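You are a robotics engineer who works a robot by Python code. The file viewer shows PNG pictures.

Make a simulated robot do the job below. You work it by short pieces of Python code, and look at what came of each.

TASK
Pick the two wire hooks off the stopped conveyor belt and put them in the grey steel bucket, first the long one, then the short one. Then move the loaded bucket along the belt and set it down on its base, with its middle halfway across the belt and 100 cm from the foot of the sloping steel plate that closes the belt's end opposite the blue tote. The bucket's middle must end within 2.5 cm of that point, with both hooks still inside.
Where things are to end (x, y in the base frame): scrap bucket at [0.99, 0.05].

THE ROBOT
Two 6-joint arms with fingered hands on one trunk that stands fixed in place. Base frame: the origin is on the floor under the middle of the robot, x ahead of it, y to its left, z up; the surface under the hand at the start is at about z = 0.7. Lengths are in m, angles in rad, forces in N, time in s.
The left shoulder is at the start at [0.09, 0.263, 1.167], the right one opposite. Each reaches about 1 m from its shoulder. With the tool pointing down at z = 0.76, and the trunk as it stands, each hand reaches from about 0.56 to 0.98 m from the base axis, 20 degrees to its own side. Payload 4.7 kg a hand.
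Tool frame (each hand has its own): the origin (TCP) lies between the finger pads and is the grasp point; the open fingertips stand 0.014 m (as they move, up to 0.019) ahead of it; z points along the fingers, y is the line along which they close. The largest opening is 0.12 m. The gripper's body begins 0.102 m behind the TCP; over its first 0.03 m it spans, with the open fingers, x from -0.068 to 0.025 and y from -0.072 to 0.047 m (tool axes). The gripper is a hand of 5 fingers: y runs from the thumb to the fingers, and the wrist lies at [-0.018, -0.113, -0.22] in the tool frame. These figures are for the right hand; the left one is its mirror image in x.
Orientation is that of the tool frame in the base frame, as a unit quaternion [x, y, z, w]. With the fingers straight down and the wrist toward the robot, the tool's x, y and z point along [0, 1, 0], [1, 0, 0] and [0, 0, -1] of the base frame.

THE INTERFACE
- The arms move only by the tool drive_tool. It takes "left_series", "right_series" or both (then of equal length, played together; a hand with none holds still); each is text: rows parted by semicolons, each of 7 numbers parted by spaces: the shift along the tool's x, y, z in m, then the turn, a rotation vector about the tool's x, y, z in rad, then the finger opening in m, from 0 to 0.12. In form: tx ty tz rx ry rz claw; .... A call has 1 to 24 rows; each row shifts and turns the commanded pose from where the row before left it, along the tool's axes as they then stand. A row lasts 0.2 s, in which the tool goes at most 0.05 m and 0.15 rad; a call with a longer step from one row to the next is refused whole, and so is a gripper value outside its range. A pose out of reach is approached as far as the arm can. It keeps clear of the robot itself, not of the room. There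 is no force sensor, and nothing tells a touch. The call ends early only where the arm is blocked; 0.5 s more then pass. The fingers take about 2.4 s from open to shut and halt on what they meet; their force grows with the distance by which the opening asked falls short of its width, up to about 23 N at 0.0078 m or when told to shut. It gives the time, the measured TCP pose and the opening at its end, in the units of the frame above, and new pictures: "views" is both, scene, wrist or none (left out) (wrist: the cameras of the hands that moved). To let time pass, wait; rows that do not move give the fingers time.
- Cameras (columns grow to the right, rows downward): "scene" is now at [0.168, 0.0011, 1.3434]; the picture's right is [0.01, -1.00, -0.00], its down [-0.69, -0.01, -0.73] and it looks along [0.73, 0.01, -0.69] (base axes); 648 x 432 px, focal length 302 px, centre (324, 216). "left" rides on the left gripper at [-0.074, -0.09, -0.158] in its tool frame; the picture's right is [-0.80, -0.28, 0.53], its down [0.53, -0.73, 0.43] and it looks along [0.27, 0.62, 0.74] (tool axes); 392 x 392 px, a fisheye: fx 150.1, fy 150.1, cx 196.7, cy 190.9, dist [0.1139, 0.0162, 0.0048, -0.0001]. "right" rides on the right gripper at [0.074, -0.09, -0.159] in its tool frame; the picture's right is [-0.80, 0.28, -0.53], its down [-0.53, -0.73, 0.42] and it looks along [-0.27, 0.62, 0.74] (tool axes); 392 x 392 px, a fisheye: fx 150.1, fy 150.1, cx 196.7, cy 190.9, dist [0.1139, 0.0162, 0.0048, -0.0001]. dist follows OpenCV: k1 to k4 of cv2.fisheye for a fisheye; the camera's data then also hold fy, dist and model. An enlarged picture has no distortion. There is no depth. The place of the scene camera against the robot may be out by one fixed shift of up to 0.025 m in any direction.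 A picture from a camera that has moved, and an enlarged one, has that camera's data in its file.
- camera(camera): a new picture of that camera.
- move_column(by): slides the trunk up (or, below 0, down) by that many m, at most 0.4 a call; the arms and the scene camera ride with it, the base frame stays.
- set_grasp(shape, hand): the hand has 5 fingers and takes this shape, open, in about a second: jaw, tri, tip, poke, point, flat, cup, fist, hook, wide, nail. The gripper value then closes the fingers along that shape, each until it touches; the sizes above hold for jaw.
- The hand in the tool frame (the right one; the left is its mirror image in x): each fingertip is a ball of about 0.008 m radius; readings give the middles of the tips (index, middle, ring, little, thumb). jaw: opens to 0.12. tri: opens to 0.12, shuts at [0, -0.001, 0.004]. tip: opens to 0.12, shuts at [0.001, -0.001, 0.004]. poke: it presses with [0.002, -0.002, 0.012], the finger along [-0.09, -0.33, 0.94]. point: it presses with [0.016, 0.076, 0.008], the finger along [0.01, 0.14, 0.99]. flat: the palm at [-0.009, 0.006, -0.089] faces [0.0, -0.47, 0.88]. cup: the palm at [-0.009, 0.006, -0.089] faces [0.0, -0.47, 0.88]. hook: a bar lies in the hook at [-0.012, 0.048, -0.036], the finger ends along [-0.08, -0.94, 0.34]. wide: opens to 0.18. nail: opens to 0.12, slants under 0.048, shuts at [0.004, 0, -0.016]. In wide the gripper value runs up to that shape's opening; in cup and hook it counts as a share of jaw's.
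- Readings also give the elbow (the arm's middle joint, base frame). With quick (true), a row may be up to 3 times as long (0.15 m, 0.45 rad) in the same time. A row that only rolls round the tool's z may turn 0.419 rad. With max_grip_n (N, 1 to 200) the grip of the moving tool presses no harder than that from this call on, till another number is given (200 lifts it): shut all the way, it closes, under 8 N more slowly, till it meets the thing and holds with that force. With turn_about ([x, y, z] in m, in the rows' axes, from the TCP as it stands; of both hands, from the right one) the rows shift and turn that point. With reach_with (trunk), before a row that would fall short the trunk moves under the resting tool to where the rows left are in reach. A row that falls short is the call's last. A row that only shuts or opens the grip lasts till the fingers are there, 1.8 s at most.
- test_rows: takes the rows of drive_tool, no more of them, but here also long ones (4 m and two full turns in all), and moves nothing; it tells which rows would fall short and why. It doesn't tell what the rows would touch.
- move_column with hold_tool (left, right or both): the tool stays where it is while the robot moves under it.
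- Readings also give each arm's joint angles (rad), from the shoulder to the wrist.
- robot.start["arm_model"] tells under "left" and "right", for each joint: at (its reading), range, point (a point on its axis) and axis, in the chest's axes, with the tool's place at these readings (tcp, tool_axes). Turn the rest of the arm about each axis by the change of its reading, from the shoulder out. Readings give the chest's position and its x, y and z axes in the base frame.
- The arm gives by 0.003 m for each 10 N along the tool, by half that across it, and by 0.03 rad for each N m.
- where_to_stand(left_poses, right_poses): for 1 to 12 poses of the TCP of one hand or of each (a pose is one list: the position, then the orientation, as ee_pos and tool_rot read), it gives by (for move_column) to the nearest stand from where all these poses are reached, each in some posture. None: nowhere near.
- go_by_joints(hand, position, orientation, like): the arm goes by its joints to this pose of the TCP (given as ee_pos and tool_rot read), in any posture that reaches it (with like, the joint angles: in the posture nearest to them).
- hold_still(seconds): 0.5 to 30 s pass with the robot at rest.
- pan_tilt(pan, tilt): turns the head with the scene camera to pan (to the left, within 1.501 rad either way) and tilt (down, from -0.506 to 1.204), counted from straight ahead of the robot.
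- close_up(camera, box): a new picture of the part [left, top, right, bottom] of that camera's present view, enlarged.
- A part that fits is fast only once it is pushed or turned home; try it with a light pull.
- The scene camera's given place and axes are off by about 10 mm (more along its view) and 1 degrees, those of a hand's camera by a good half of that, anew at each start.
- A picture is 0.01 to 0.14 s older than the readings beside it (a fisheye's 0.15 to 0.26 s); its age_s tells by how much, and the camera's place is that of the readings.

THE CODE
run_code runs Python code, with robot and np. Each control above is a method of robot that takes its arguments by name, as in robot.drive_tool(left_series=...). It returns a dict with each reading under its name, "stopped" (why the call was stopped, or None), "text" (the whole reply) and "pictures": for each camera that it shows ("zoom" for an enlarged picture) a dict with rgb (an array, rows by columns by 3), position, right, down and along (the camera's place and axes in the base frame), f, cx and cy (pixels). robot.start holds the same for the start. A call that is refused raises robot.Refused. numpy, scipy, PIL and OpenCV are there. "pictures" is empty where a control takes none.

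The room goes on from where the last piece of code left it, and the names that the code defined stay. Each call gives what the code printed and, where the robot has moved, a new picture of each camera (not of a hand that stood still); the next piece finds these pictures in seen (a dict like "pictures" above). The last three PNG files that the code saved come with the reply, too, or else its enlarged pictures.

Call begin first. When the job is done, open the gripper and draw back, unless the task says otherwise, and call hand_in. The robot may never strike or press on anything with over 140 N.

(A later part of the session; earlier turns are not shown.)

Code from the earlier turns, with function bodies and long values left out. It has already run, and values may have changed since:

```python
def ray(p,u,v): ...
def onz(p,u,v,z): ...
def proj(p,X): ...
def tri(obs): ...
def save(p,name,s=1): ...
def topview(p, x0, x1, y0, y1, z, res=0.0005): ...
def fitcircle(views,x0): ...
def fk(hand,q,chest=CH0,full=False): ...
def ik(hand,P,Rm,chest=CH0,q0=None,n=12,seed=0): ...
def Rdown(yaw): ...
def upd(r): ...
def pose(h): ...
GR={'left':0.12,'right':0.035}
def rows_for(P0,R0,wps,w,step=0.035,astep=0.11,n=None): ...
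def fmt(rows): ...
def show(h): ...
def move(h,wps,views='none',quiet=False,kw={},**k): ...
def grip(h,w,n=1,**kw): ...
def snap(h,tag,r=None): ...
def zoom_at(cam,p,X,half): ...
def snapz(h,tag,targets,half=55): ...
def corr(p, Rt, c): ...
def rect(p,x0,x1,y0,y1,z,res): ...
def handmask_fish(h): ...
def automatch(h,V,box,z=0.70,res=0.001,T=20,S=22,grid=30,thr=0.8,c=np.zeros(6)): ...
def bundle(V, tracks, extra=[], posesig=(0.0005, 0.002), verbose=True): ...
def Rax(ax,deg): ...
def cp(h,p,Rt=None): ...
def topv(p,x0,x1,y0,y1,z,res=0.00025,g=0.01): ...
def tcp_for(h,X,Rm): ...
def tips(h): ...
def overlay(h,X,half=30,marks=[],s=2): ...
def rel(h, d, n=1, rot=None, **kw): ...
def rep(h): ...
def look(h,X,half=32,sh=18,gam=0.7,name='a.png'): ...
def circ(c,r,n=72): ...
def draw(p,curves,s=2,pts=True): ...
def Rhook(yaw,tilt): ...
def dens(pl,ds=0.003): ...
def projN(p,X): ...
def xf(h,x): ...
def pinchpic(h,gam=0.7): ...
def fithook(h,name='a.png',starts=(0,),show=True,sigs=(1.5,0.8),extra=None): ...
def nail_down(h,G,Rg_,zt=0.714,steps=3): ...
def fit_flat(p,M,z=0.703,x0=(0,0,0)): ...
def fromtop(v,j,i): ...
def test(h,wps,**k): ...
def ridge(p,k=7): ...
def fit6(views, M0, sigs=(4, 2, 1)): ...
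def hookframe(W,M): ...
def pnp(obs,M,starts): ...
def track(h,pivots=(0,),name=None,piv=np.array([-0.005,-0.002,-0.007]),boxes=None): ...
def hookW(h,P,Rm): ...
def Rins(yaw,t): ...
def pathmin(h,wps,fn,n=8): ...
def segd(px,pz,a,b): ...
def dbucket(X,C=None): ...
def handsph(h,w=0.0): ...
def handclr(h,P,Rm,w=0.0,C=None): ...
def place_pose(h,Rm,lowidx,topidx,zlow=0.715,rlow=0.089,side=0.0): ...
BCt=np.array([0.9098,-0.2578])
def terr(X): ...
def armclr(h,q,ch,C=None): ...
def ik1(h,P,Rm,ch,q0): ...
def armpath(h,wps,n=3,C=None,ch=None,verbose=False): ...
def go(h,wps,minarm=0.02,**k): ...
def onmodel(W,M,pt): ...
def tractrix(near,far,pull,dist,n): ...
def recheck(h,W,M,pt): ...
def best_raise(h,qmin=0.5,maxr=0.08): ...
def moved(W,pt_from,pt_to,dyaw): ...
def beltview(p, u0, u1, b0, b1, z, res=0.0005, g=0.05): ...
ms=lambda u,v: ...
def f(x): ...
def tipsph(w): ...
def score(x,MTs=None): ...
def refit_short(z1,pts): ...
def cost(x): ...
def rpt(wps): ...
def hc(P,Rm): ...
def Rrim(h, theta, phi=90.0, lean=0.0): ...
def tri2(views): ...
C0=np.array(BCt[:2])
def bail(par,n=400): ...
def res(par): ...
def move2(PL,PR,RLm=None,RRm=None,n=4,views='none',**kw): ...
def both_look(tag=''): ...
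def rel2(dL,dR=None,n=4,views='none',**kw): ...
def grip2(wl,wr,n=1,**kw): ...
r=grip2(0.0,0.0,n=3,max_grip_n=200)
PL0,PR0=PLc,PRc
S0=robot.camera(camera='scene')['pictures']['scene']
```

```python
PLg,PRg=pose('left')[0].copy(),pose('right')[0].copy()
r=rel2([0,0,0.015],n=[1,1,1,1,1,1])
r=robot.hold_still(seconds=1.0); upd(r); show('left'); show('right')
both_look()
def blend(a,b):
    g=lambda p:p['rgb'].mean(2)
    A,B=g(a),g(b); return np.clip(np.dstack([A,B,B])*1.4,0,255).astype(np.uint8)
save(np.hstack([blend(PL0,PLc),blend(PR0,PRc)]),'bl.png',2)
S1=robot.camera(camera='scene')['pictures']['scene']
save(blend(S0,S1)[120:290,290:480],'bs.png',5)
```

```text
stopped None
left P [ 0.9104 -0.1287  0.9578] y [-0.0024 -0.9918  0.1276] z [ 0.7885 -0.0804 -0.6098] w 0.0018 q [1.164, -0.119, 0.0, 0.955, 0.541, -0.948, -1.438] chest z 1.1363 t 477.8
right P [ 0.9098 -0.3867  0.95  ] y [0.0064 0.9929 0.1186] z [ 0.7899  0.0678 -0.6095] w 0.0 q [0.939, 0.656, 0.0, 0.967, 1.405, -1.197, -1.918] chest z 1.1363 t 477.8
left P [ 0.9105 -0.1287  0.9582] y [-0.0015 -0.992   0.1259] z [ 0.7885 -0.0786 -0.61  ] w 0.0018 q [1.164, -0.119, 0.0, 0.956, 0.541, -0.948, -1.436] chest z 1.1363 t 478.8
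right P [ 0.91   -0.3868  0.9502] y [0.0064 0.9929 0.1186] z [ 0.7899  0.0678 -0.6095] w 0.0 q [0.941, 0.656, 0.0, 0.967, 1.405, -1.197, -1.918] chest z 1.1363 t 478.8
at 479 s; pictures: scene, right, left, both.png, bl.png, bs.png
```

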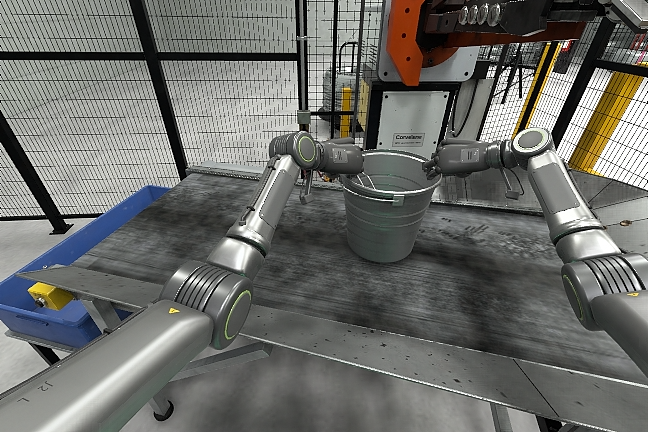

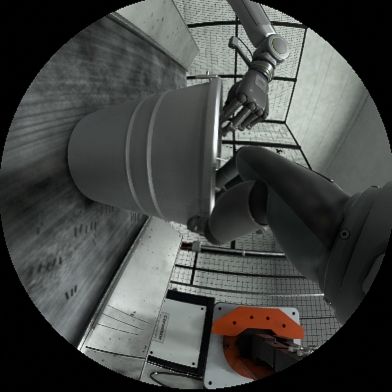

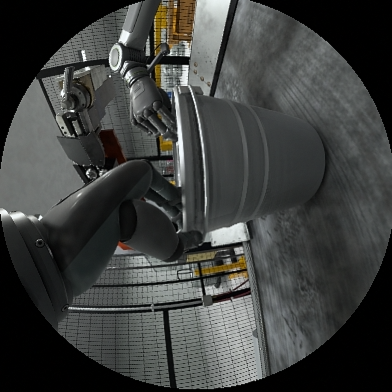

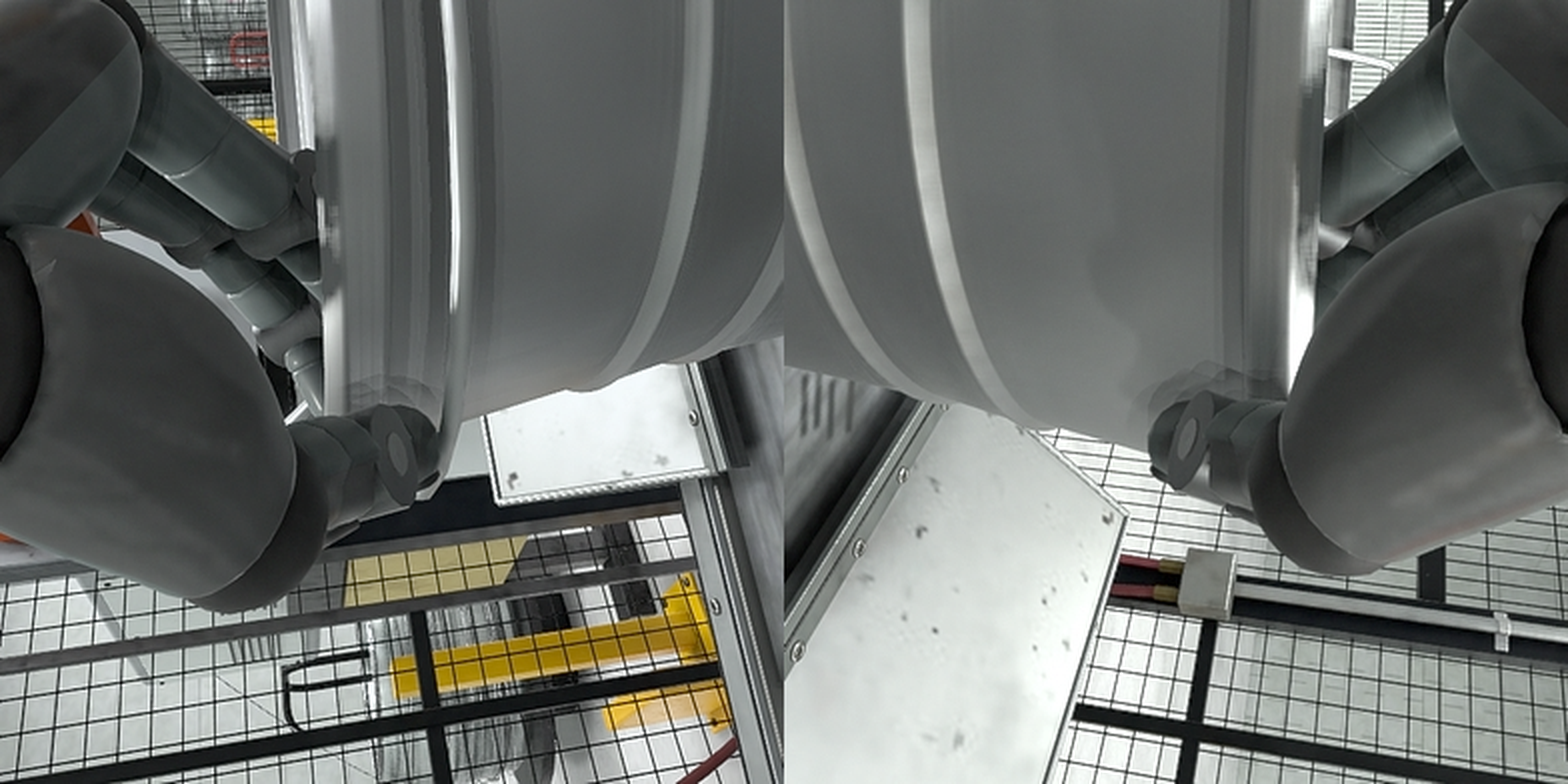

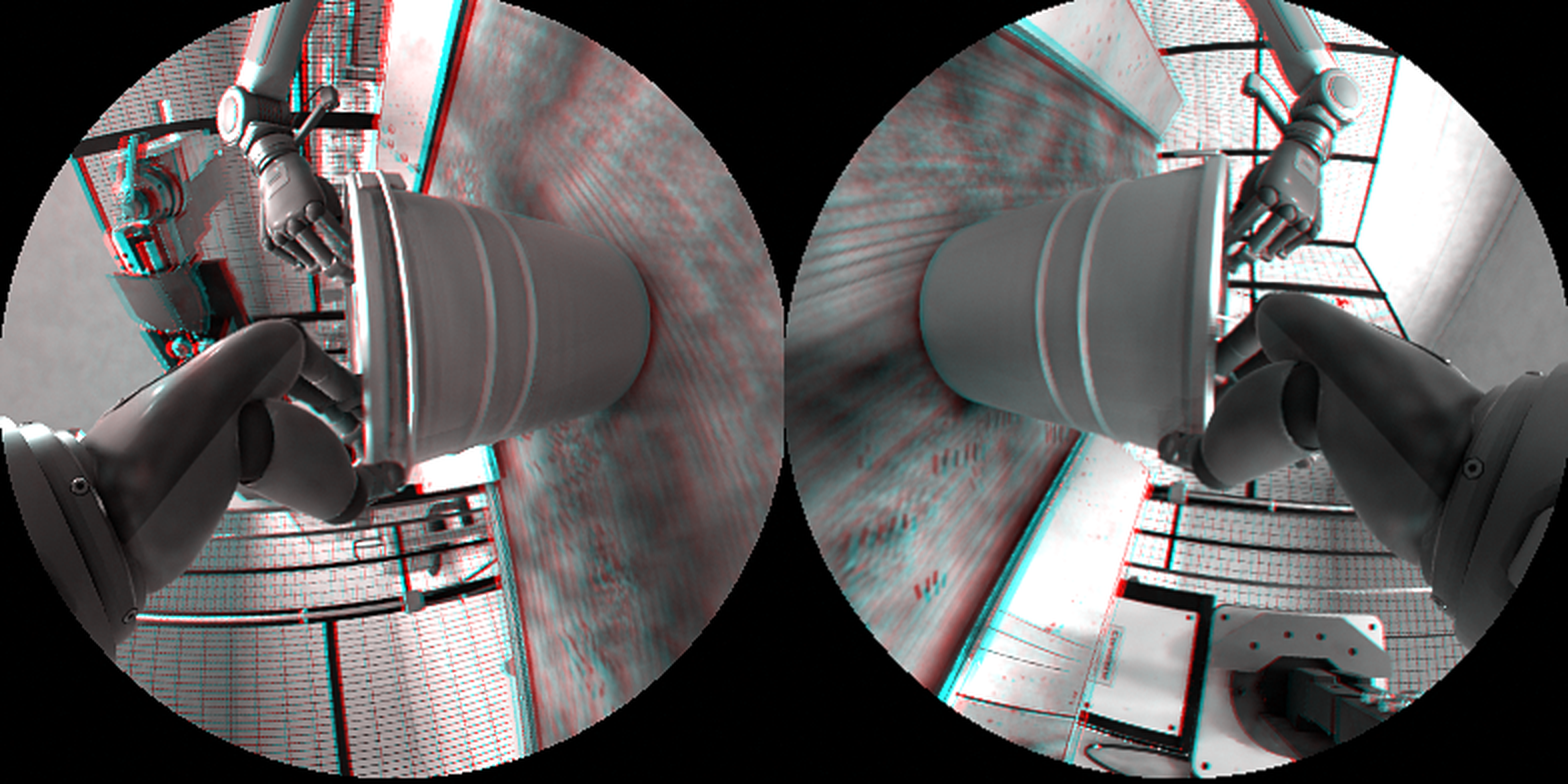

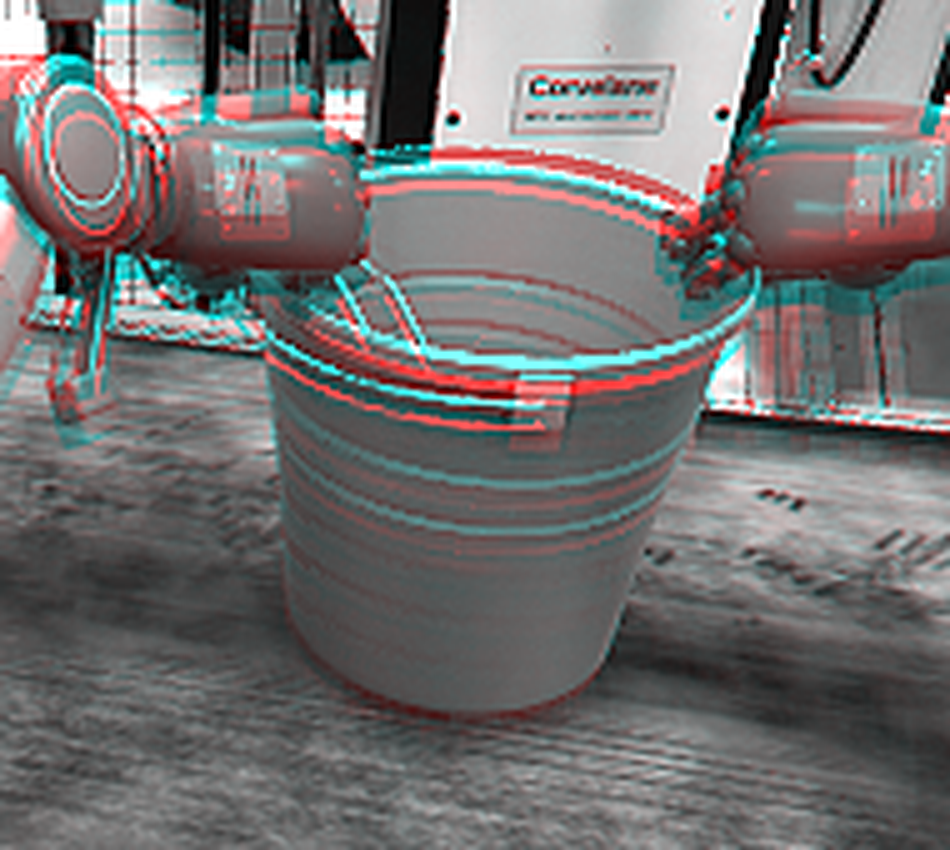

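```python
PL1,PR1=PLc,PRc
r=rel2([0,0,0.012],n=4)
TGa=np.array([0.991,0.048]); dd=np.r_[TGa-C0,0]
prof=[1,2,3,4,5,5,5,5,5,5,5,5,4,3,2,1]
r=rel2(dd*0.5,n=prof)
both_look()
save(np.hstack([blend(PL1,PLc),blend(PR1,PRc)]),'bl.png',2)
print(pose('left')[0]-PLg,pose('right')[0]-PRg)
```

```text
stopped None
left P [ 0.9104 -0.1282  0.9696] y [-0.0024 -0.9918  0.1276] z [ 0.7885 -0.0804 -0.6098] w 0.0018 q [1.178, -0.113, 0.0, 0.965, 0.539, -0.967, -1.422] chest z 1.1363 t 480.1
right P [ 0.9091 -0.3883  0.9622] y [0.0064 0.9929 0.1186] z [ 0.7899  0.0678 -0.6095] w 0.0 q [0.955, 0.663, 0.0, 0.972, 1.401, -1.208, -1.899] chest z 1.1363 t 480.1
stopped None
left P [0.9519 0.0246 0.9707] y [-0.0014 -0.992   0.1259] z [ 0.7874 -0.0787 -0.6114] w 0.0018 q [1.14, 0.124, 0.0, 0.967, 0.815, -1.031, -1.583] chest z 1.1379 t 483.8
right P [ 0.9503 -0.234   0.9622] y [0.003  0.9926 0.1214] z [ 0.7876  0.0725 -0.6119] w 0.0 q [1.047, 0.429, 0.0, 0.976, 1.143, -1.127, -1.768] chest z 1.1379 t 483.8
[0.0419 0.1544 0.025 ] [0.041  0.1536 0.0259]
at 484 s; pictures: scene, right, left, both.png, bl.png
```

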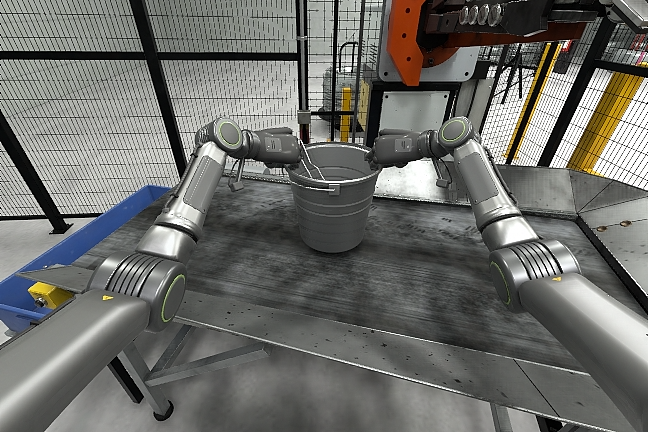

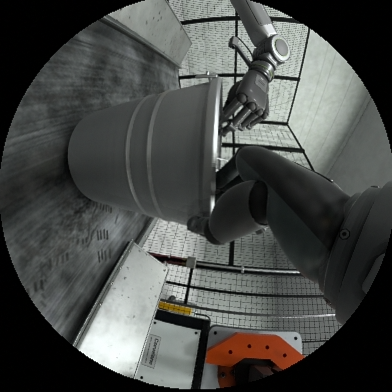

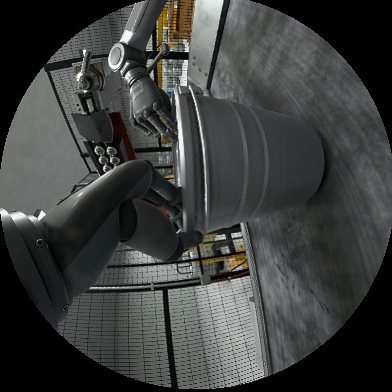

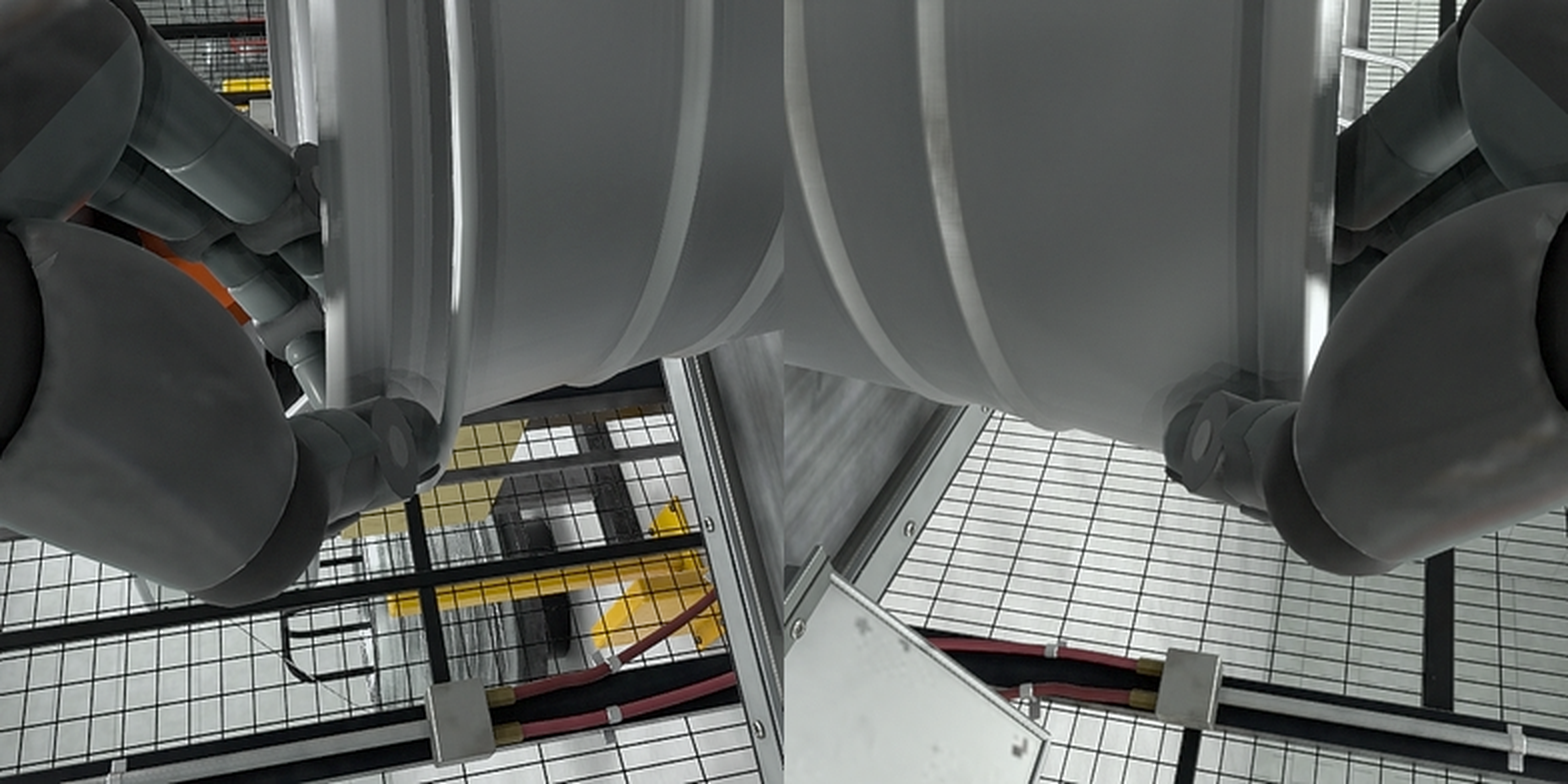

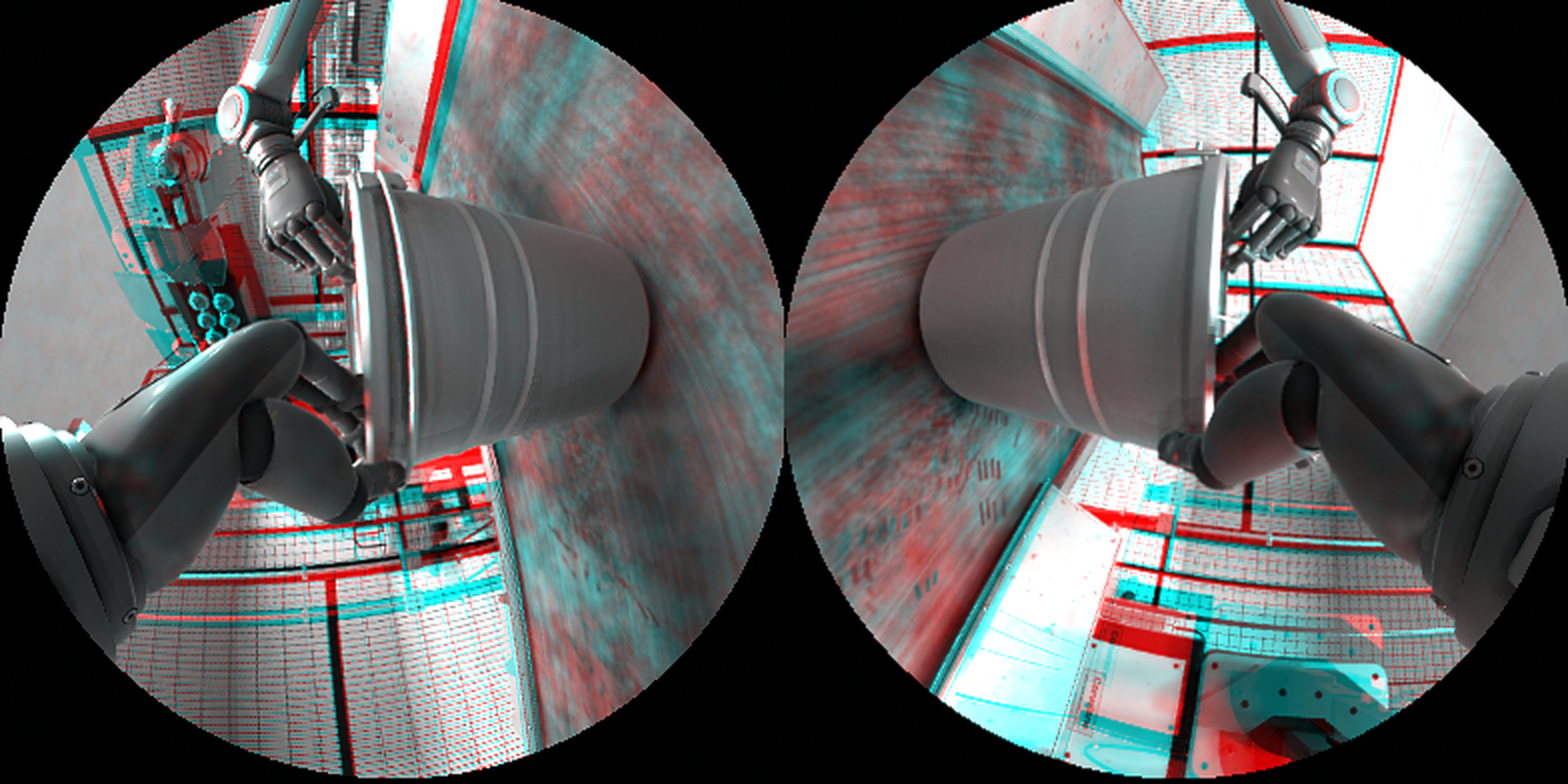

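```python
r=rel2(dd*0.5,n=prof)
both_look()
save(np.hstack([blend(PL1,PLc),blend(PR1,PRc)]),'bl.png',2)
dl,dr=pose('left')[0]-PLg,pose('right')[0]-PRg
print(dl,dr,'centre',C0+(dl+dr)[:2]/2)
```

```text
stopped None
left P [0.9913 0.1759 0.9703] y [-0.003  -0.9922  0.125 ] z [ 0.7857 -0.0797 -0.6135] w 0.0018 q [1.206, 0.346, 0.0, 0.681, 1.141, -1.031, -1.892] chest z 1.1363 t 488.2
right P [ 0.9905 -0.0819  0.9644] y [0.0082 0.9928 0.1195] z [ 0.7899  0.0669 -0.6095] w 0.0 q [1.225, 0.209, 0.0, 0.703, 0.983, -0.956, -1.778] chest z 1.1363 t 488.2
[0.0813 0.3057 0.0246] [0.0812 0.3057 0.0281] centre [0.991  0.0479]
at 488 s; pictures: scene, right, left, both.png, bl.png
```

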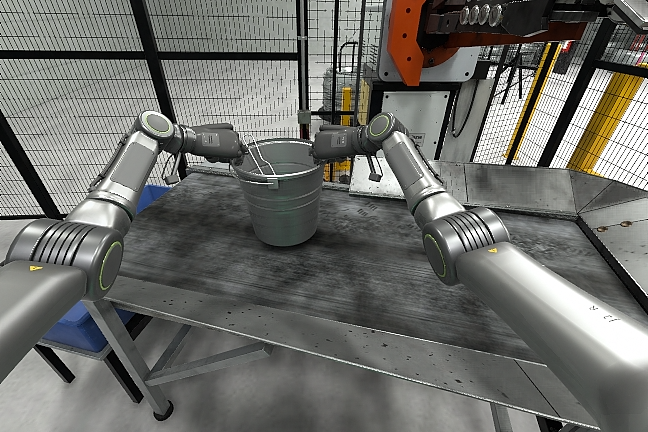

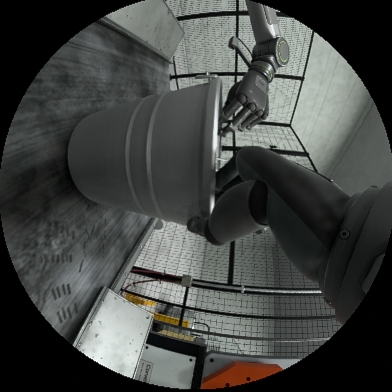

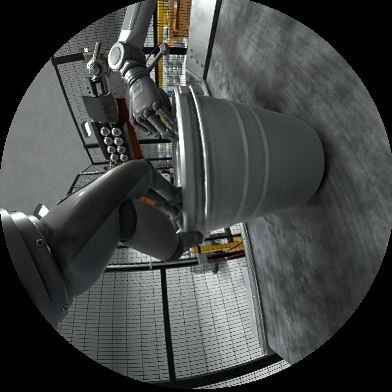

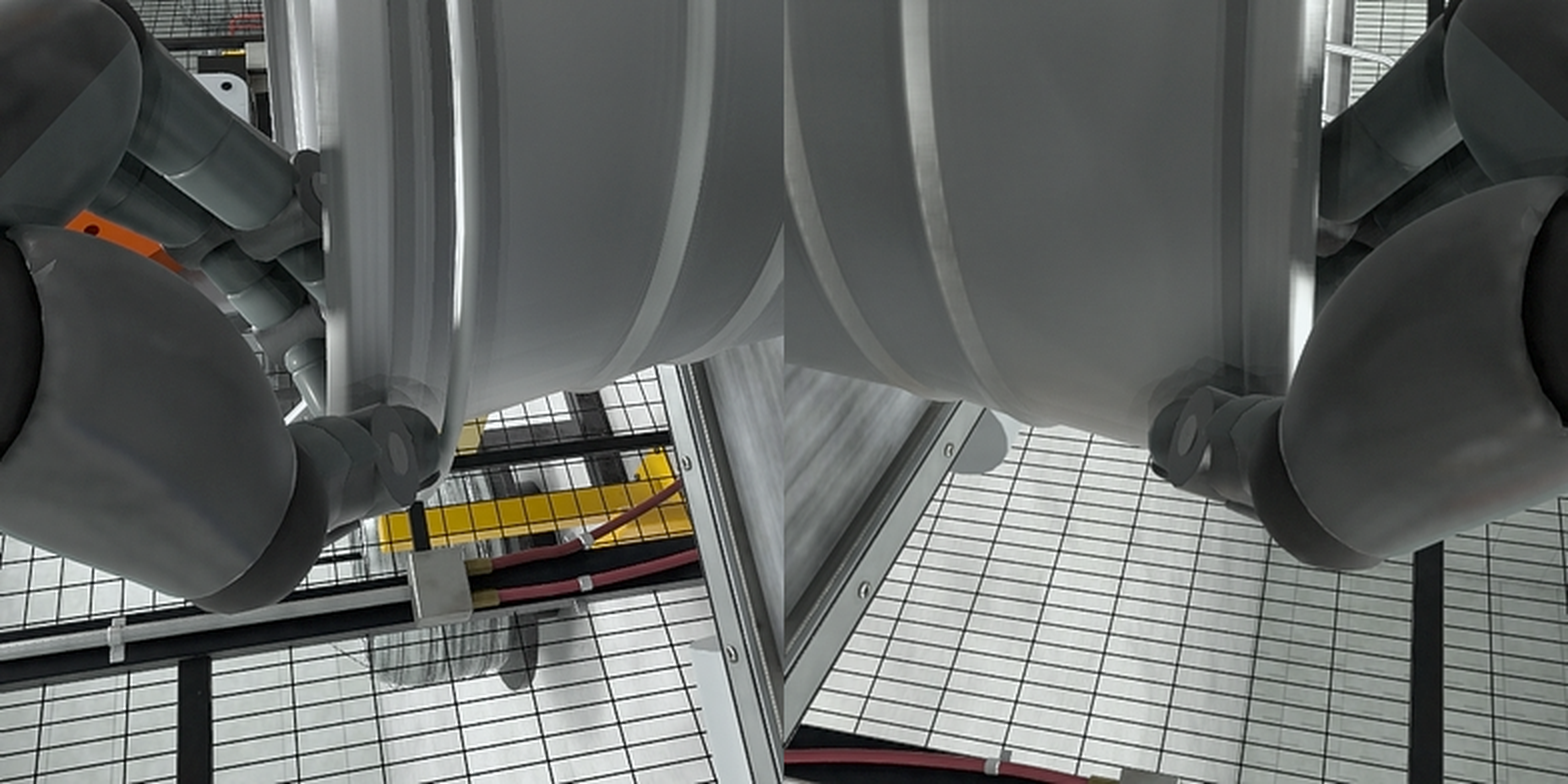

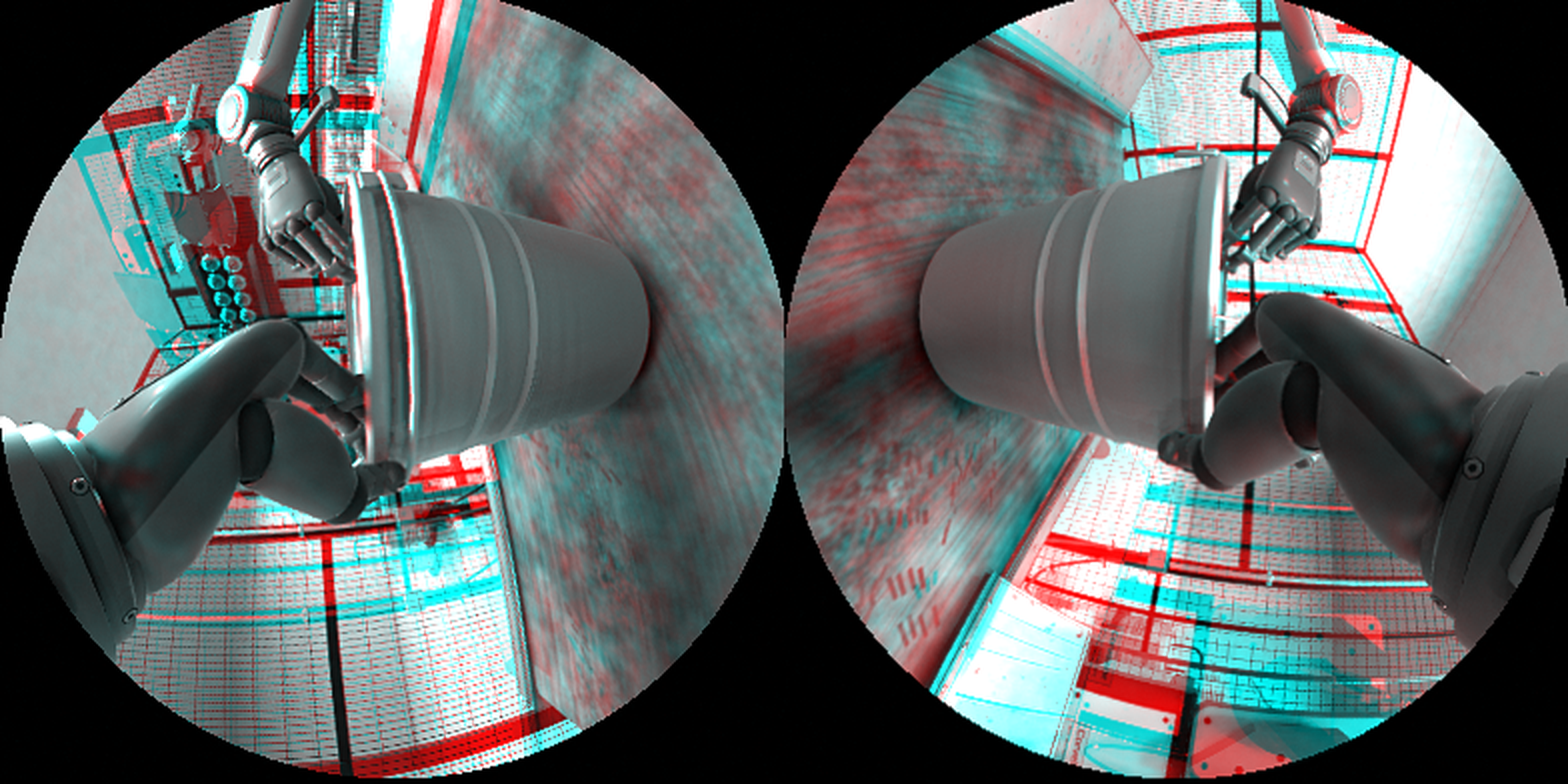

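```python
r=rel2([0,0,-0.020],n=[2,3,3,3,3,2,1,1])
print(pose('left')[0]-PLg,pose('right')[0]-PRg)
both_look(); PL2,PR2=PLc,PRc
r=rel2([0,0,-0.007],n=5)
print(pose('left')[0]-PLg,pose('right')[0]-PRg)
both_look()
save(np.hstack([blend(PL0,PLc),blend(PR0,PRc)]),'bl.png',2)
```

```text
stopped None
left P [0.9921 0.1769 0.9504] y [-0.0015 -0.992   0.1259] z [ 0.7885 -0.0786 -0.61  ] w 0.0018 q [1.187, 0.337, 0.0, 0.667, 1.154, -1.011, -1.923] chest z 1.1363 t 490.6
right P [ 0.9906 -0.0814  0.9441] y [0.0066 0.9929 0.1187] z [ 0.7877  0.068  -0.6123] w 0.0 q [1.213, 0.202, 0.0, 0.675, 1.0, -0.93, -1.819] chest z 1.1363 t 490.6
[0.0821 0.3067 0.0047] [0.0813 0.3062 0.0078]
stopped None
left P [0.9914 0.1751 0.9475] y [-0.0044 -0.9919  0.1268] z [ 0.7911 -0.081  -0.6063] w 0.0018 q [1.187, 0.333, 0.0, 0.649, 1.162, -1.0, -1.944] chest z 1.138 t 492.1
right P [ 0.9905 -0.0819  0.9406] y [0.0072 0.9931 0.117 ] z [ 0.7905  0.066  -0.609 ] w 0.0 q [1.21, 0.201, 0.0, 0.663, 1.009, -0.92, -1.834] chest z 1.138 t 492.1
[0.0814 0.3049 0.0018] [0.0812 0.3057 0.0043]
at 492 s; pictures: scene, right, left, both.png, bl.png
```

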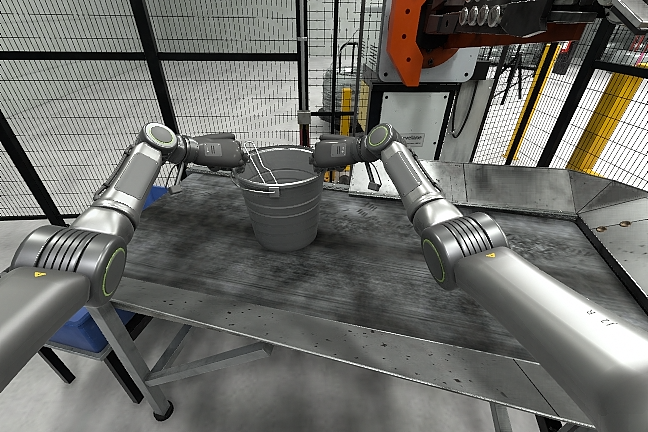

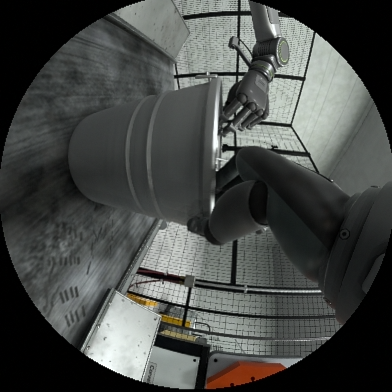

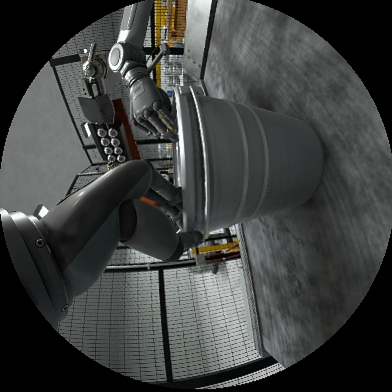

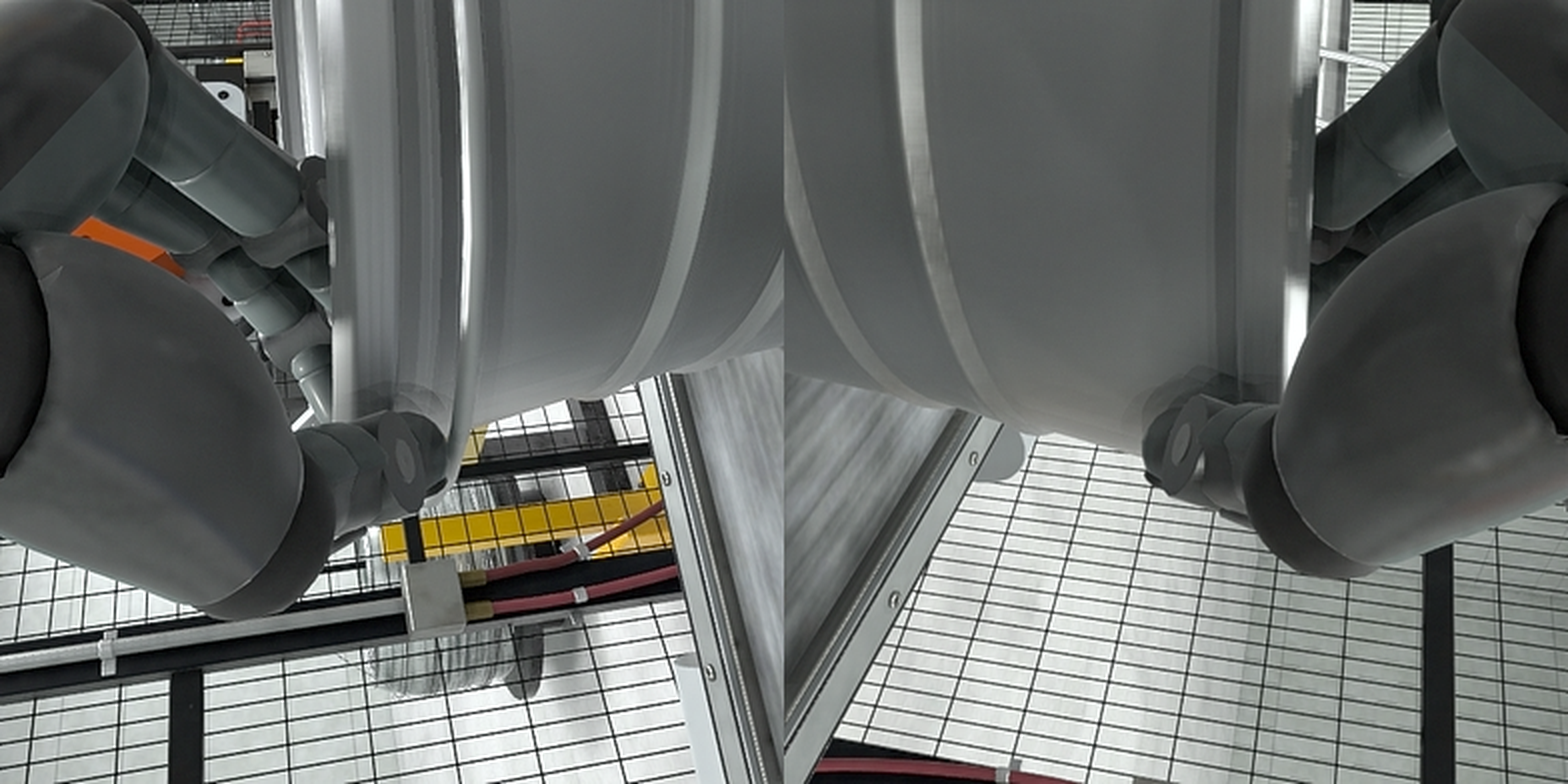

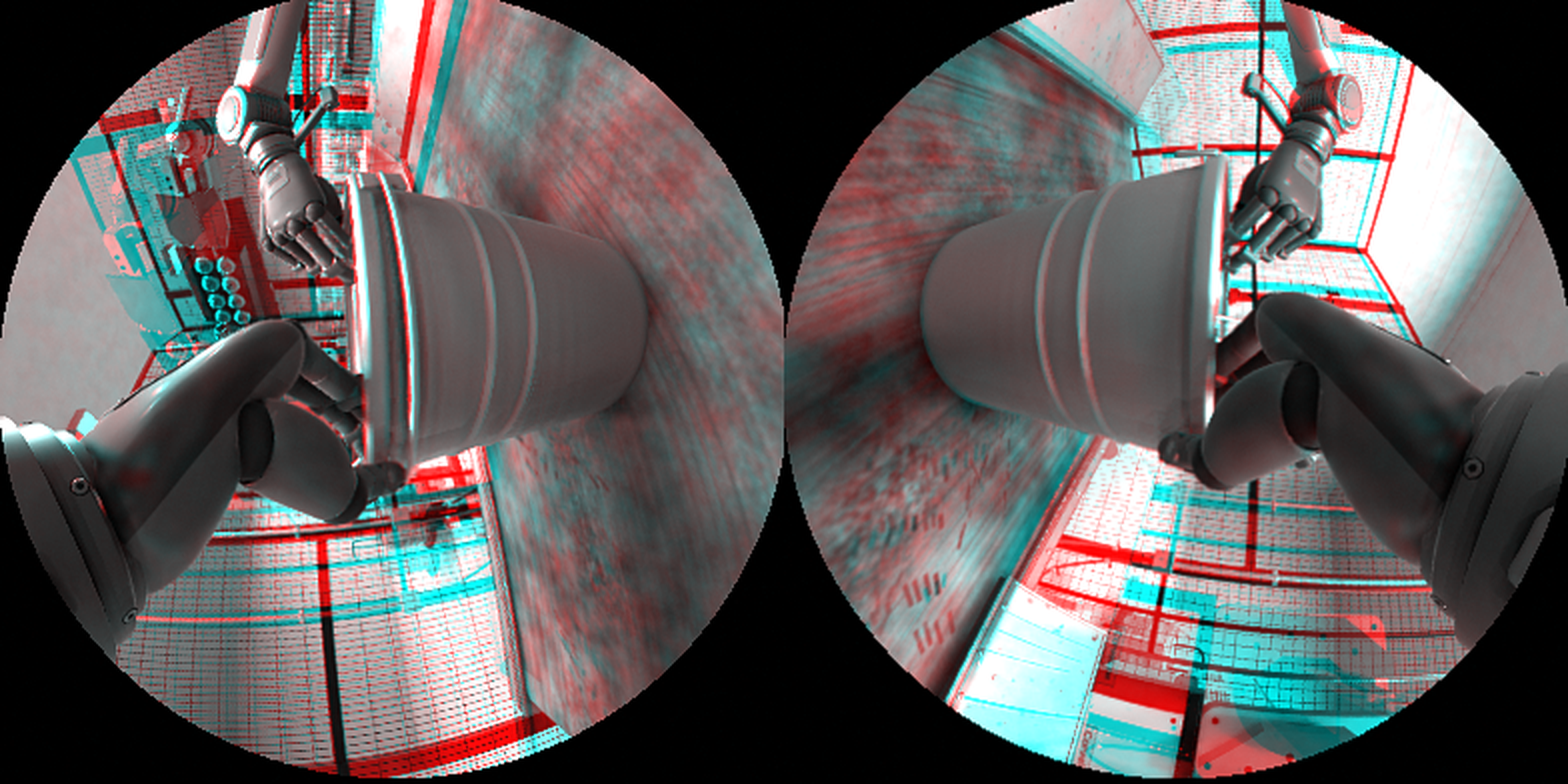

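```python
C1=C0+((pose('left')[0]-PLg)+(pose('right')[0]-PRg))[:2]/2; print(C1)
Cold=C0.copy(); C0=C1.copy()
r=grip2(0.02,0.02,n=2)
r=grip2(0.06,0.06,n=2)
both_look()
cur=[circ([*C1,0.958],0.138,180),circ([*C1,0.947],0.140,180),circ([*C1,0.70],0.102,90)]
save(np.hstack([draw(PLc,cur,2),draw(PRc,cur,2)]),'ov.png')
```

```text
[0.9911 0.0475]
left P [0.9902 0.1772 0.9434] w 0.0219 tips y [ 0.0189  0.0189 -0.0198] r [0.1097 0.1121 0.1491] z [0.9355 0.9522 0.939 ]
right P [ 0.991  -0.0808  0.9372] w 0.0184 tips y [ 0.0173  0.0183 -0.0198] r [0.1098 0.1112 0.1477] z [0.9281 0.9443 0.9326]
left P [0.9919 0.1772 0.9437] w 0.0594 tips y [ 0.0385  0.0379 -0.0396] r [0.0902 0.0934 0.1688] z [0.9382 0.9542 0.9371]
right P [ 0.9909 -0.081   0.9375] w 0.057 tips y [ 0.0383  0.0381 -0.0401] r [0.0892 0.0918 0.1681] z [0.9315 0.9468 0.9308]
at 496 s; pictures: scene, right, left, both.png, ov.png
```

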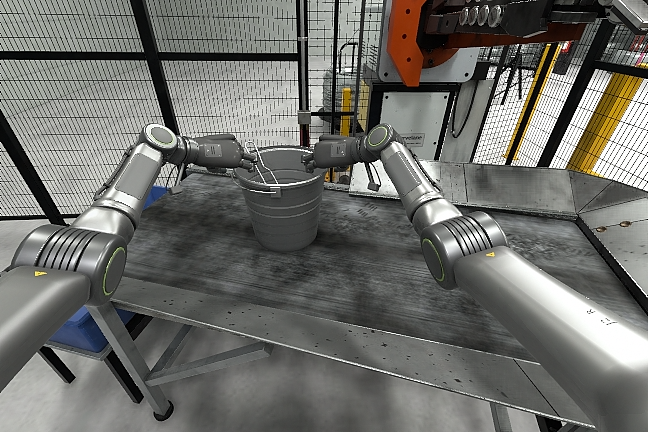

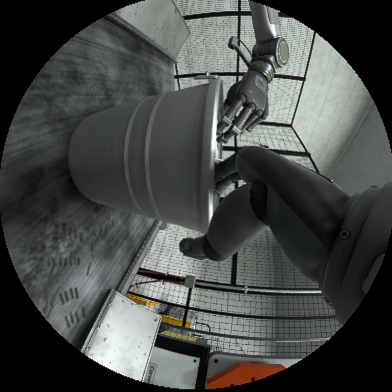

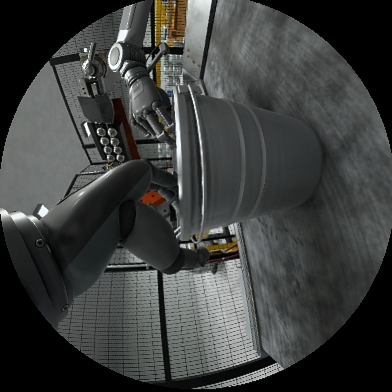

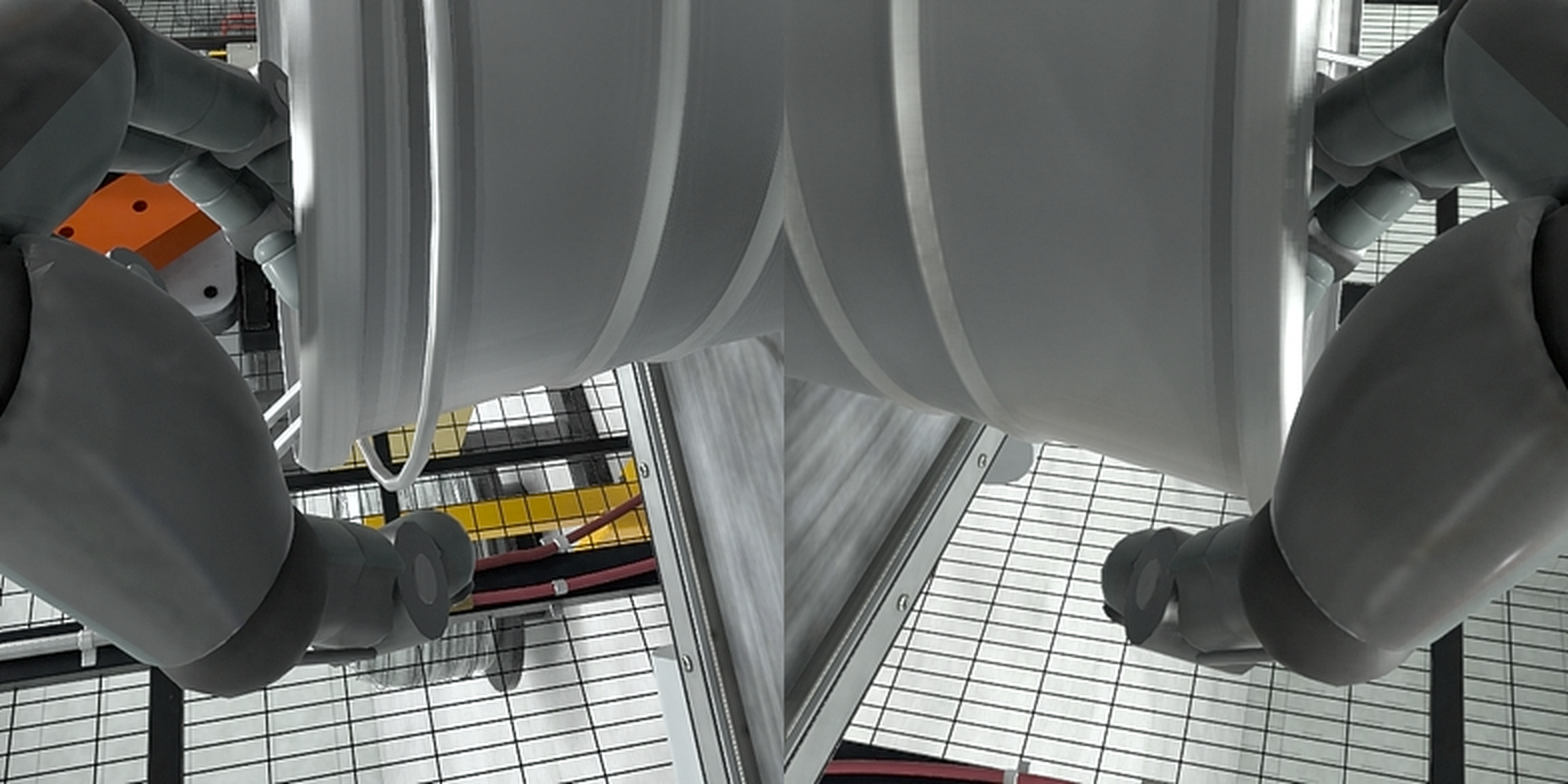

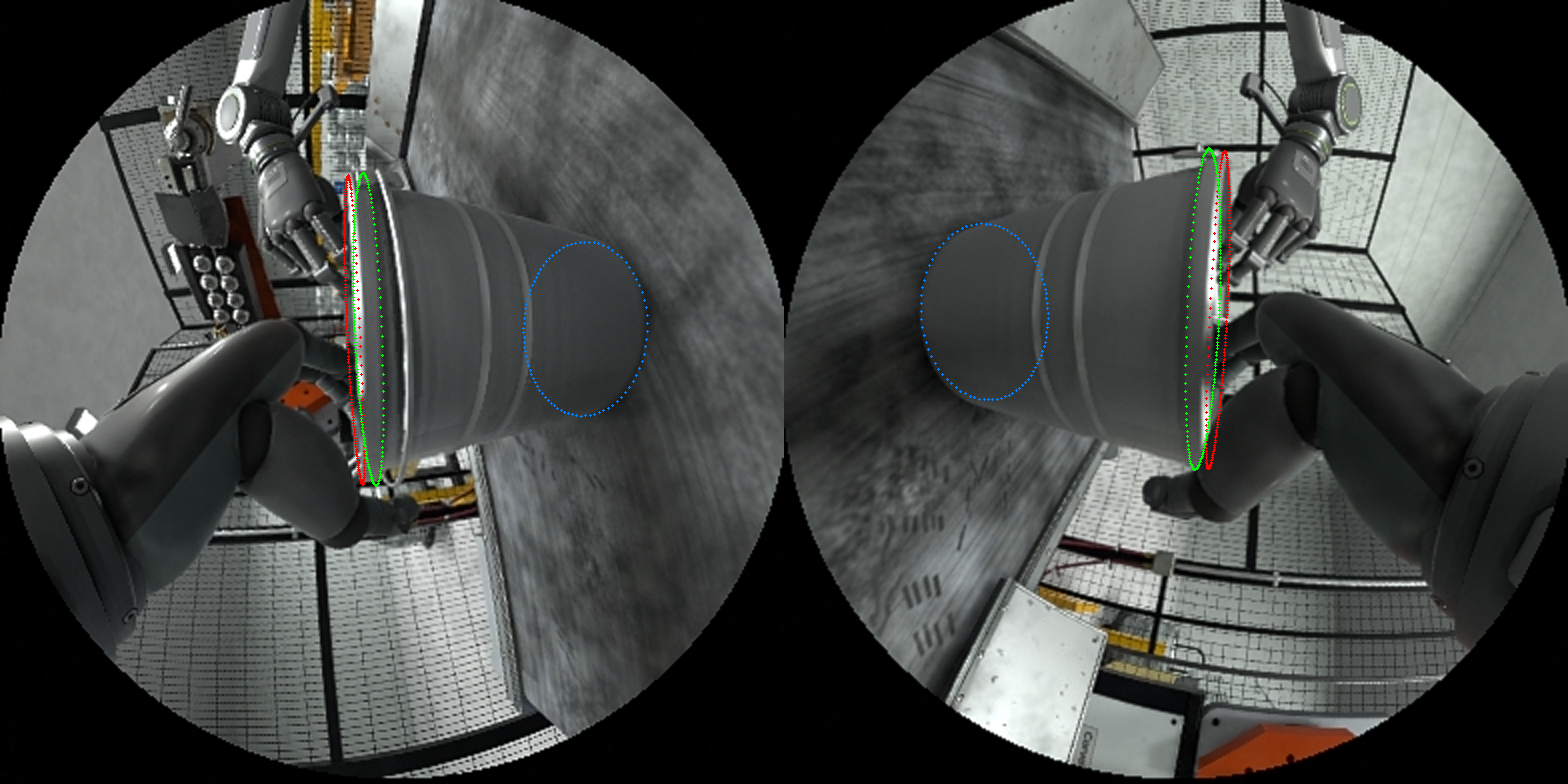

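```python
r=rel2([0,0,0.09],n=6)
r=rel2([-0.12,0.08,0.04],[-0.12,-0.08,0.04],n=6)
r=robot.move_column(by=0.06); upd(r); show('left'); show('right')
```

```text
stopped None
left P [0.9912 0.1767 1.0333] y [-0.0023 -0.9918  0.1277] z [ 0.7874 -0.0805 -0.6112] w 0.0594 q [1.281, 0.372, 0.0, 0.686, 1.119, -1.087, -1.817] chest z 1.1381 t 498.0
right P [ 0.991  -0.0809  1.0262] y [0.0083 0.9928 0.1196] z [ 0.7888  0.067  -0.6109] w 0.057 q [1.307, 0.236, 0.0, 0.7, 0.969, -1.016, -1.712] chest z 1.1381 t 498.0
stopped None
left P [0.8706 0.2571 1.0739] y [-0.0024 -0.9918  0.1277] z [ 0.789  -0.0804 -0.6091] w 0.0594 q [1.014, 0.567, 0.0, 1.363, 1.175, -1.316, -1.445] chest z 1.137 t 500.7
right P [ 0.8711 -0.1612  1.0671] y [0.0038 0.9933 0.1152] z [ 0.7887  0.0679 -0.611 ] w 0.057 q [1.042, 0.387, 0.0, 1.426, 0.963, -1.339, -1.349] chest z 1.137 t 500.7
left P [0.8713 0.2568 1.1317] y [-0.0024 -0.9918  0.1277] z [ 0.789  -0.0804 -0.6091] w 0.0594 q [1.016, 0.567, 0.0, 1.363, 1.175, -1.318, -1.443] chest z 1.196 t 502.2
right P [ 0.8724 -0.1627  1.127 ] y [0.0065 0.9929 0.1187] z [ 0.7888  0.0679 -0.6109] w 0.057 q [1.044, 0.387, 0.0, 1.424, 0.963, -1.339, -1.349] chest z 1.196 t 502.2
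at 502 s; pictures: scene, right, left
```

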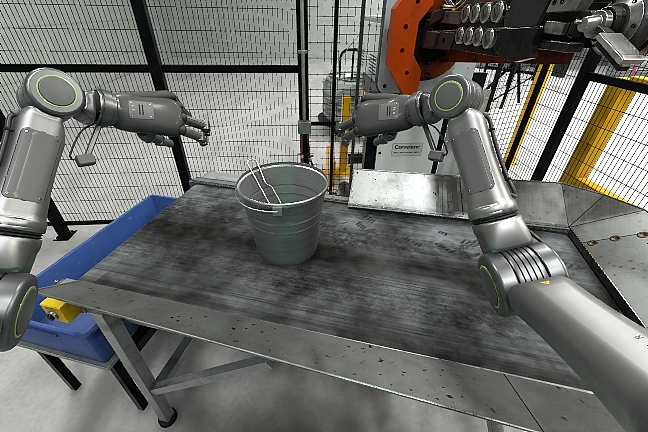

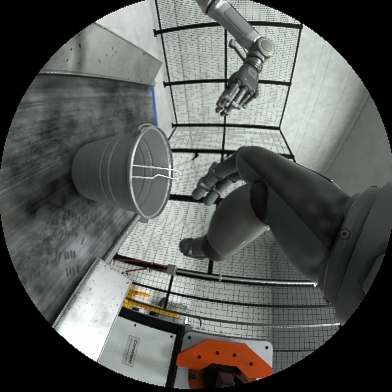

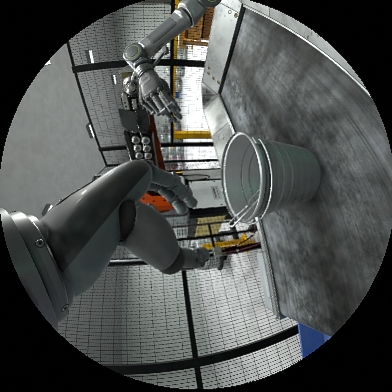

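```python
wr=[(np.array([0.70,-0.36,1.08]),Rdown(0))]
print(test('right',wr),armpath('right',wr,C=C1))
wl=[(np.array([0.88,0.22,1.13]),Rdown(0)),(np.array([0.935,0.13,1.11]),Rdown(0))]
print(test('left',wl),armpath('left',wl,C=C1))
BCt_old=np.array(BCt).copy(); BCt=np.array(C1) if len(BCt)==2 else np.r_[C1,BCt[2:]]
go('right',wr); go('left',wl)
FL=cp('left',robot.camera(camera='left')['pictures']['left']); FR=cp('right',robot.camera(camera='right')['pictures']['right'])
uv=proj(FL,np.r_[C1,0.80]); print(uv,FL['position'])
ZF=cp('left',robot.close_up(camera='left',box=[int(uv[0]-50),int(uv[1]-55),int(uv[0]+50),int(uv[1]+45)])['pictures']['zoom']); save(ZF,'zf.png',2)
save(topv(FL,0.80,1.18,-0.14,0.24,0.955,res=0.0005,g=0.02),'t.png')
save(topv(FR,0.2,1.6,-1.2,0.6,0.70,res=0.0015,g=0.1),'t2.png')
```

```text
True (np.float64(0.151), np.float64(0.419))
True (np.float64(0.196), np.float64(0.315))
right P [ 0.6998 -0.3602  1.0789] y [1.     0.0014 0.0028] z [ 0.0028  0.0028 -1.    ] w 0.057 q [0.892, 0.679, 0.0, 1.841, 0.679, -1.997, 0.412] chest z 1.1963 t 506.5
  err [-0.0002 -0.0002 -0.0011] [ 0.0028 -0.0028  0.0014]
left P [0.9348 0.1293 1.1071] y [1. 0. 0.] z [ 0.      0.0028 -1.    ] w 0.0595 q [1.511, 0.199, 0.0, 0.588, 0.169, -1.415, 0.234] chest z 1.1952 t 511.9
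  err [-0.0002 -0.0007 -0.0029] [0.0028 0.     0.    ]
[262.3026 221.6957] [0.8433 0.044  1.275 ]
at 512 s; pictures: scene, right, left, zf.png, t.png, t2.png
```

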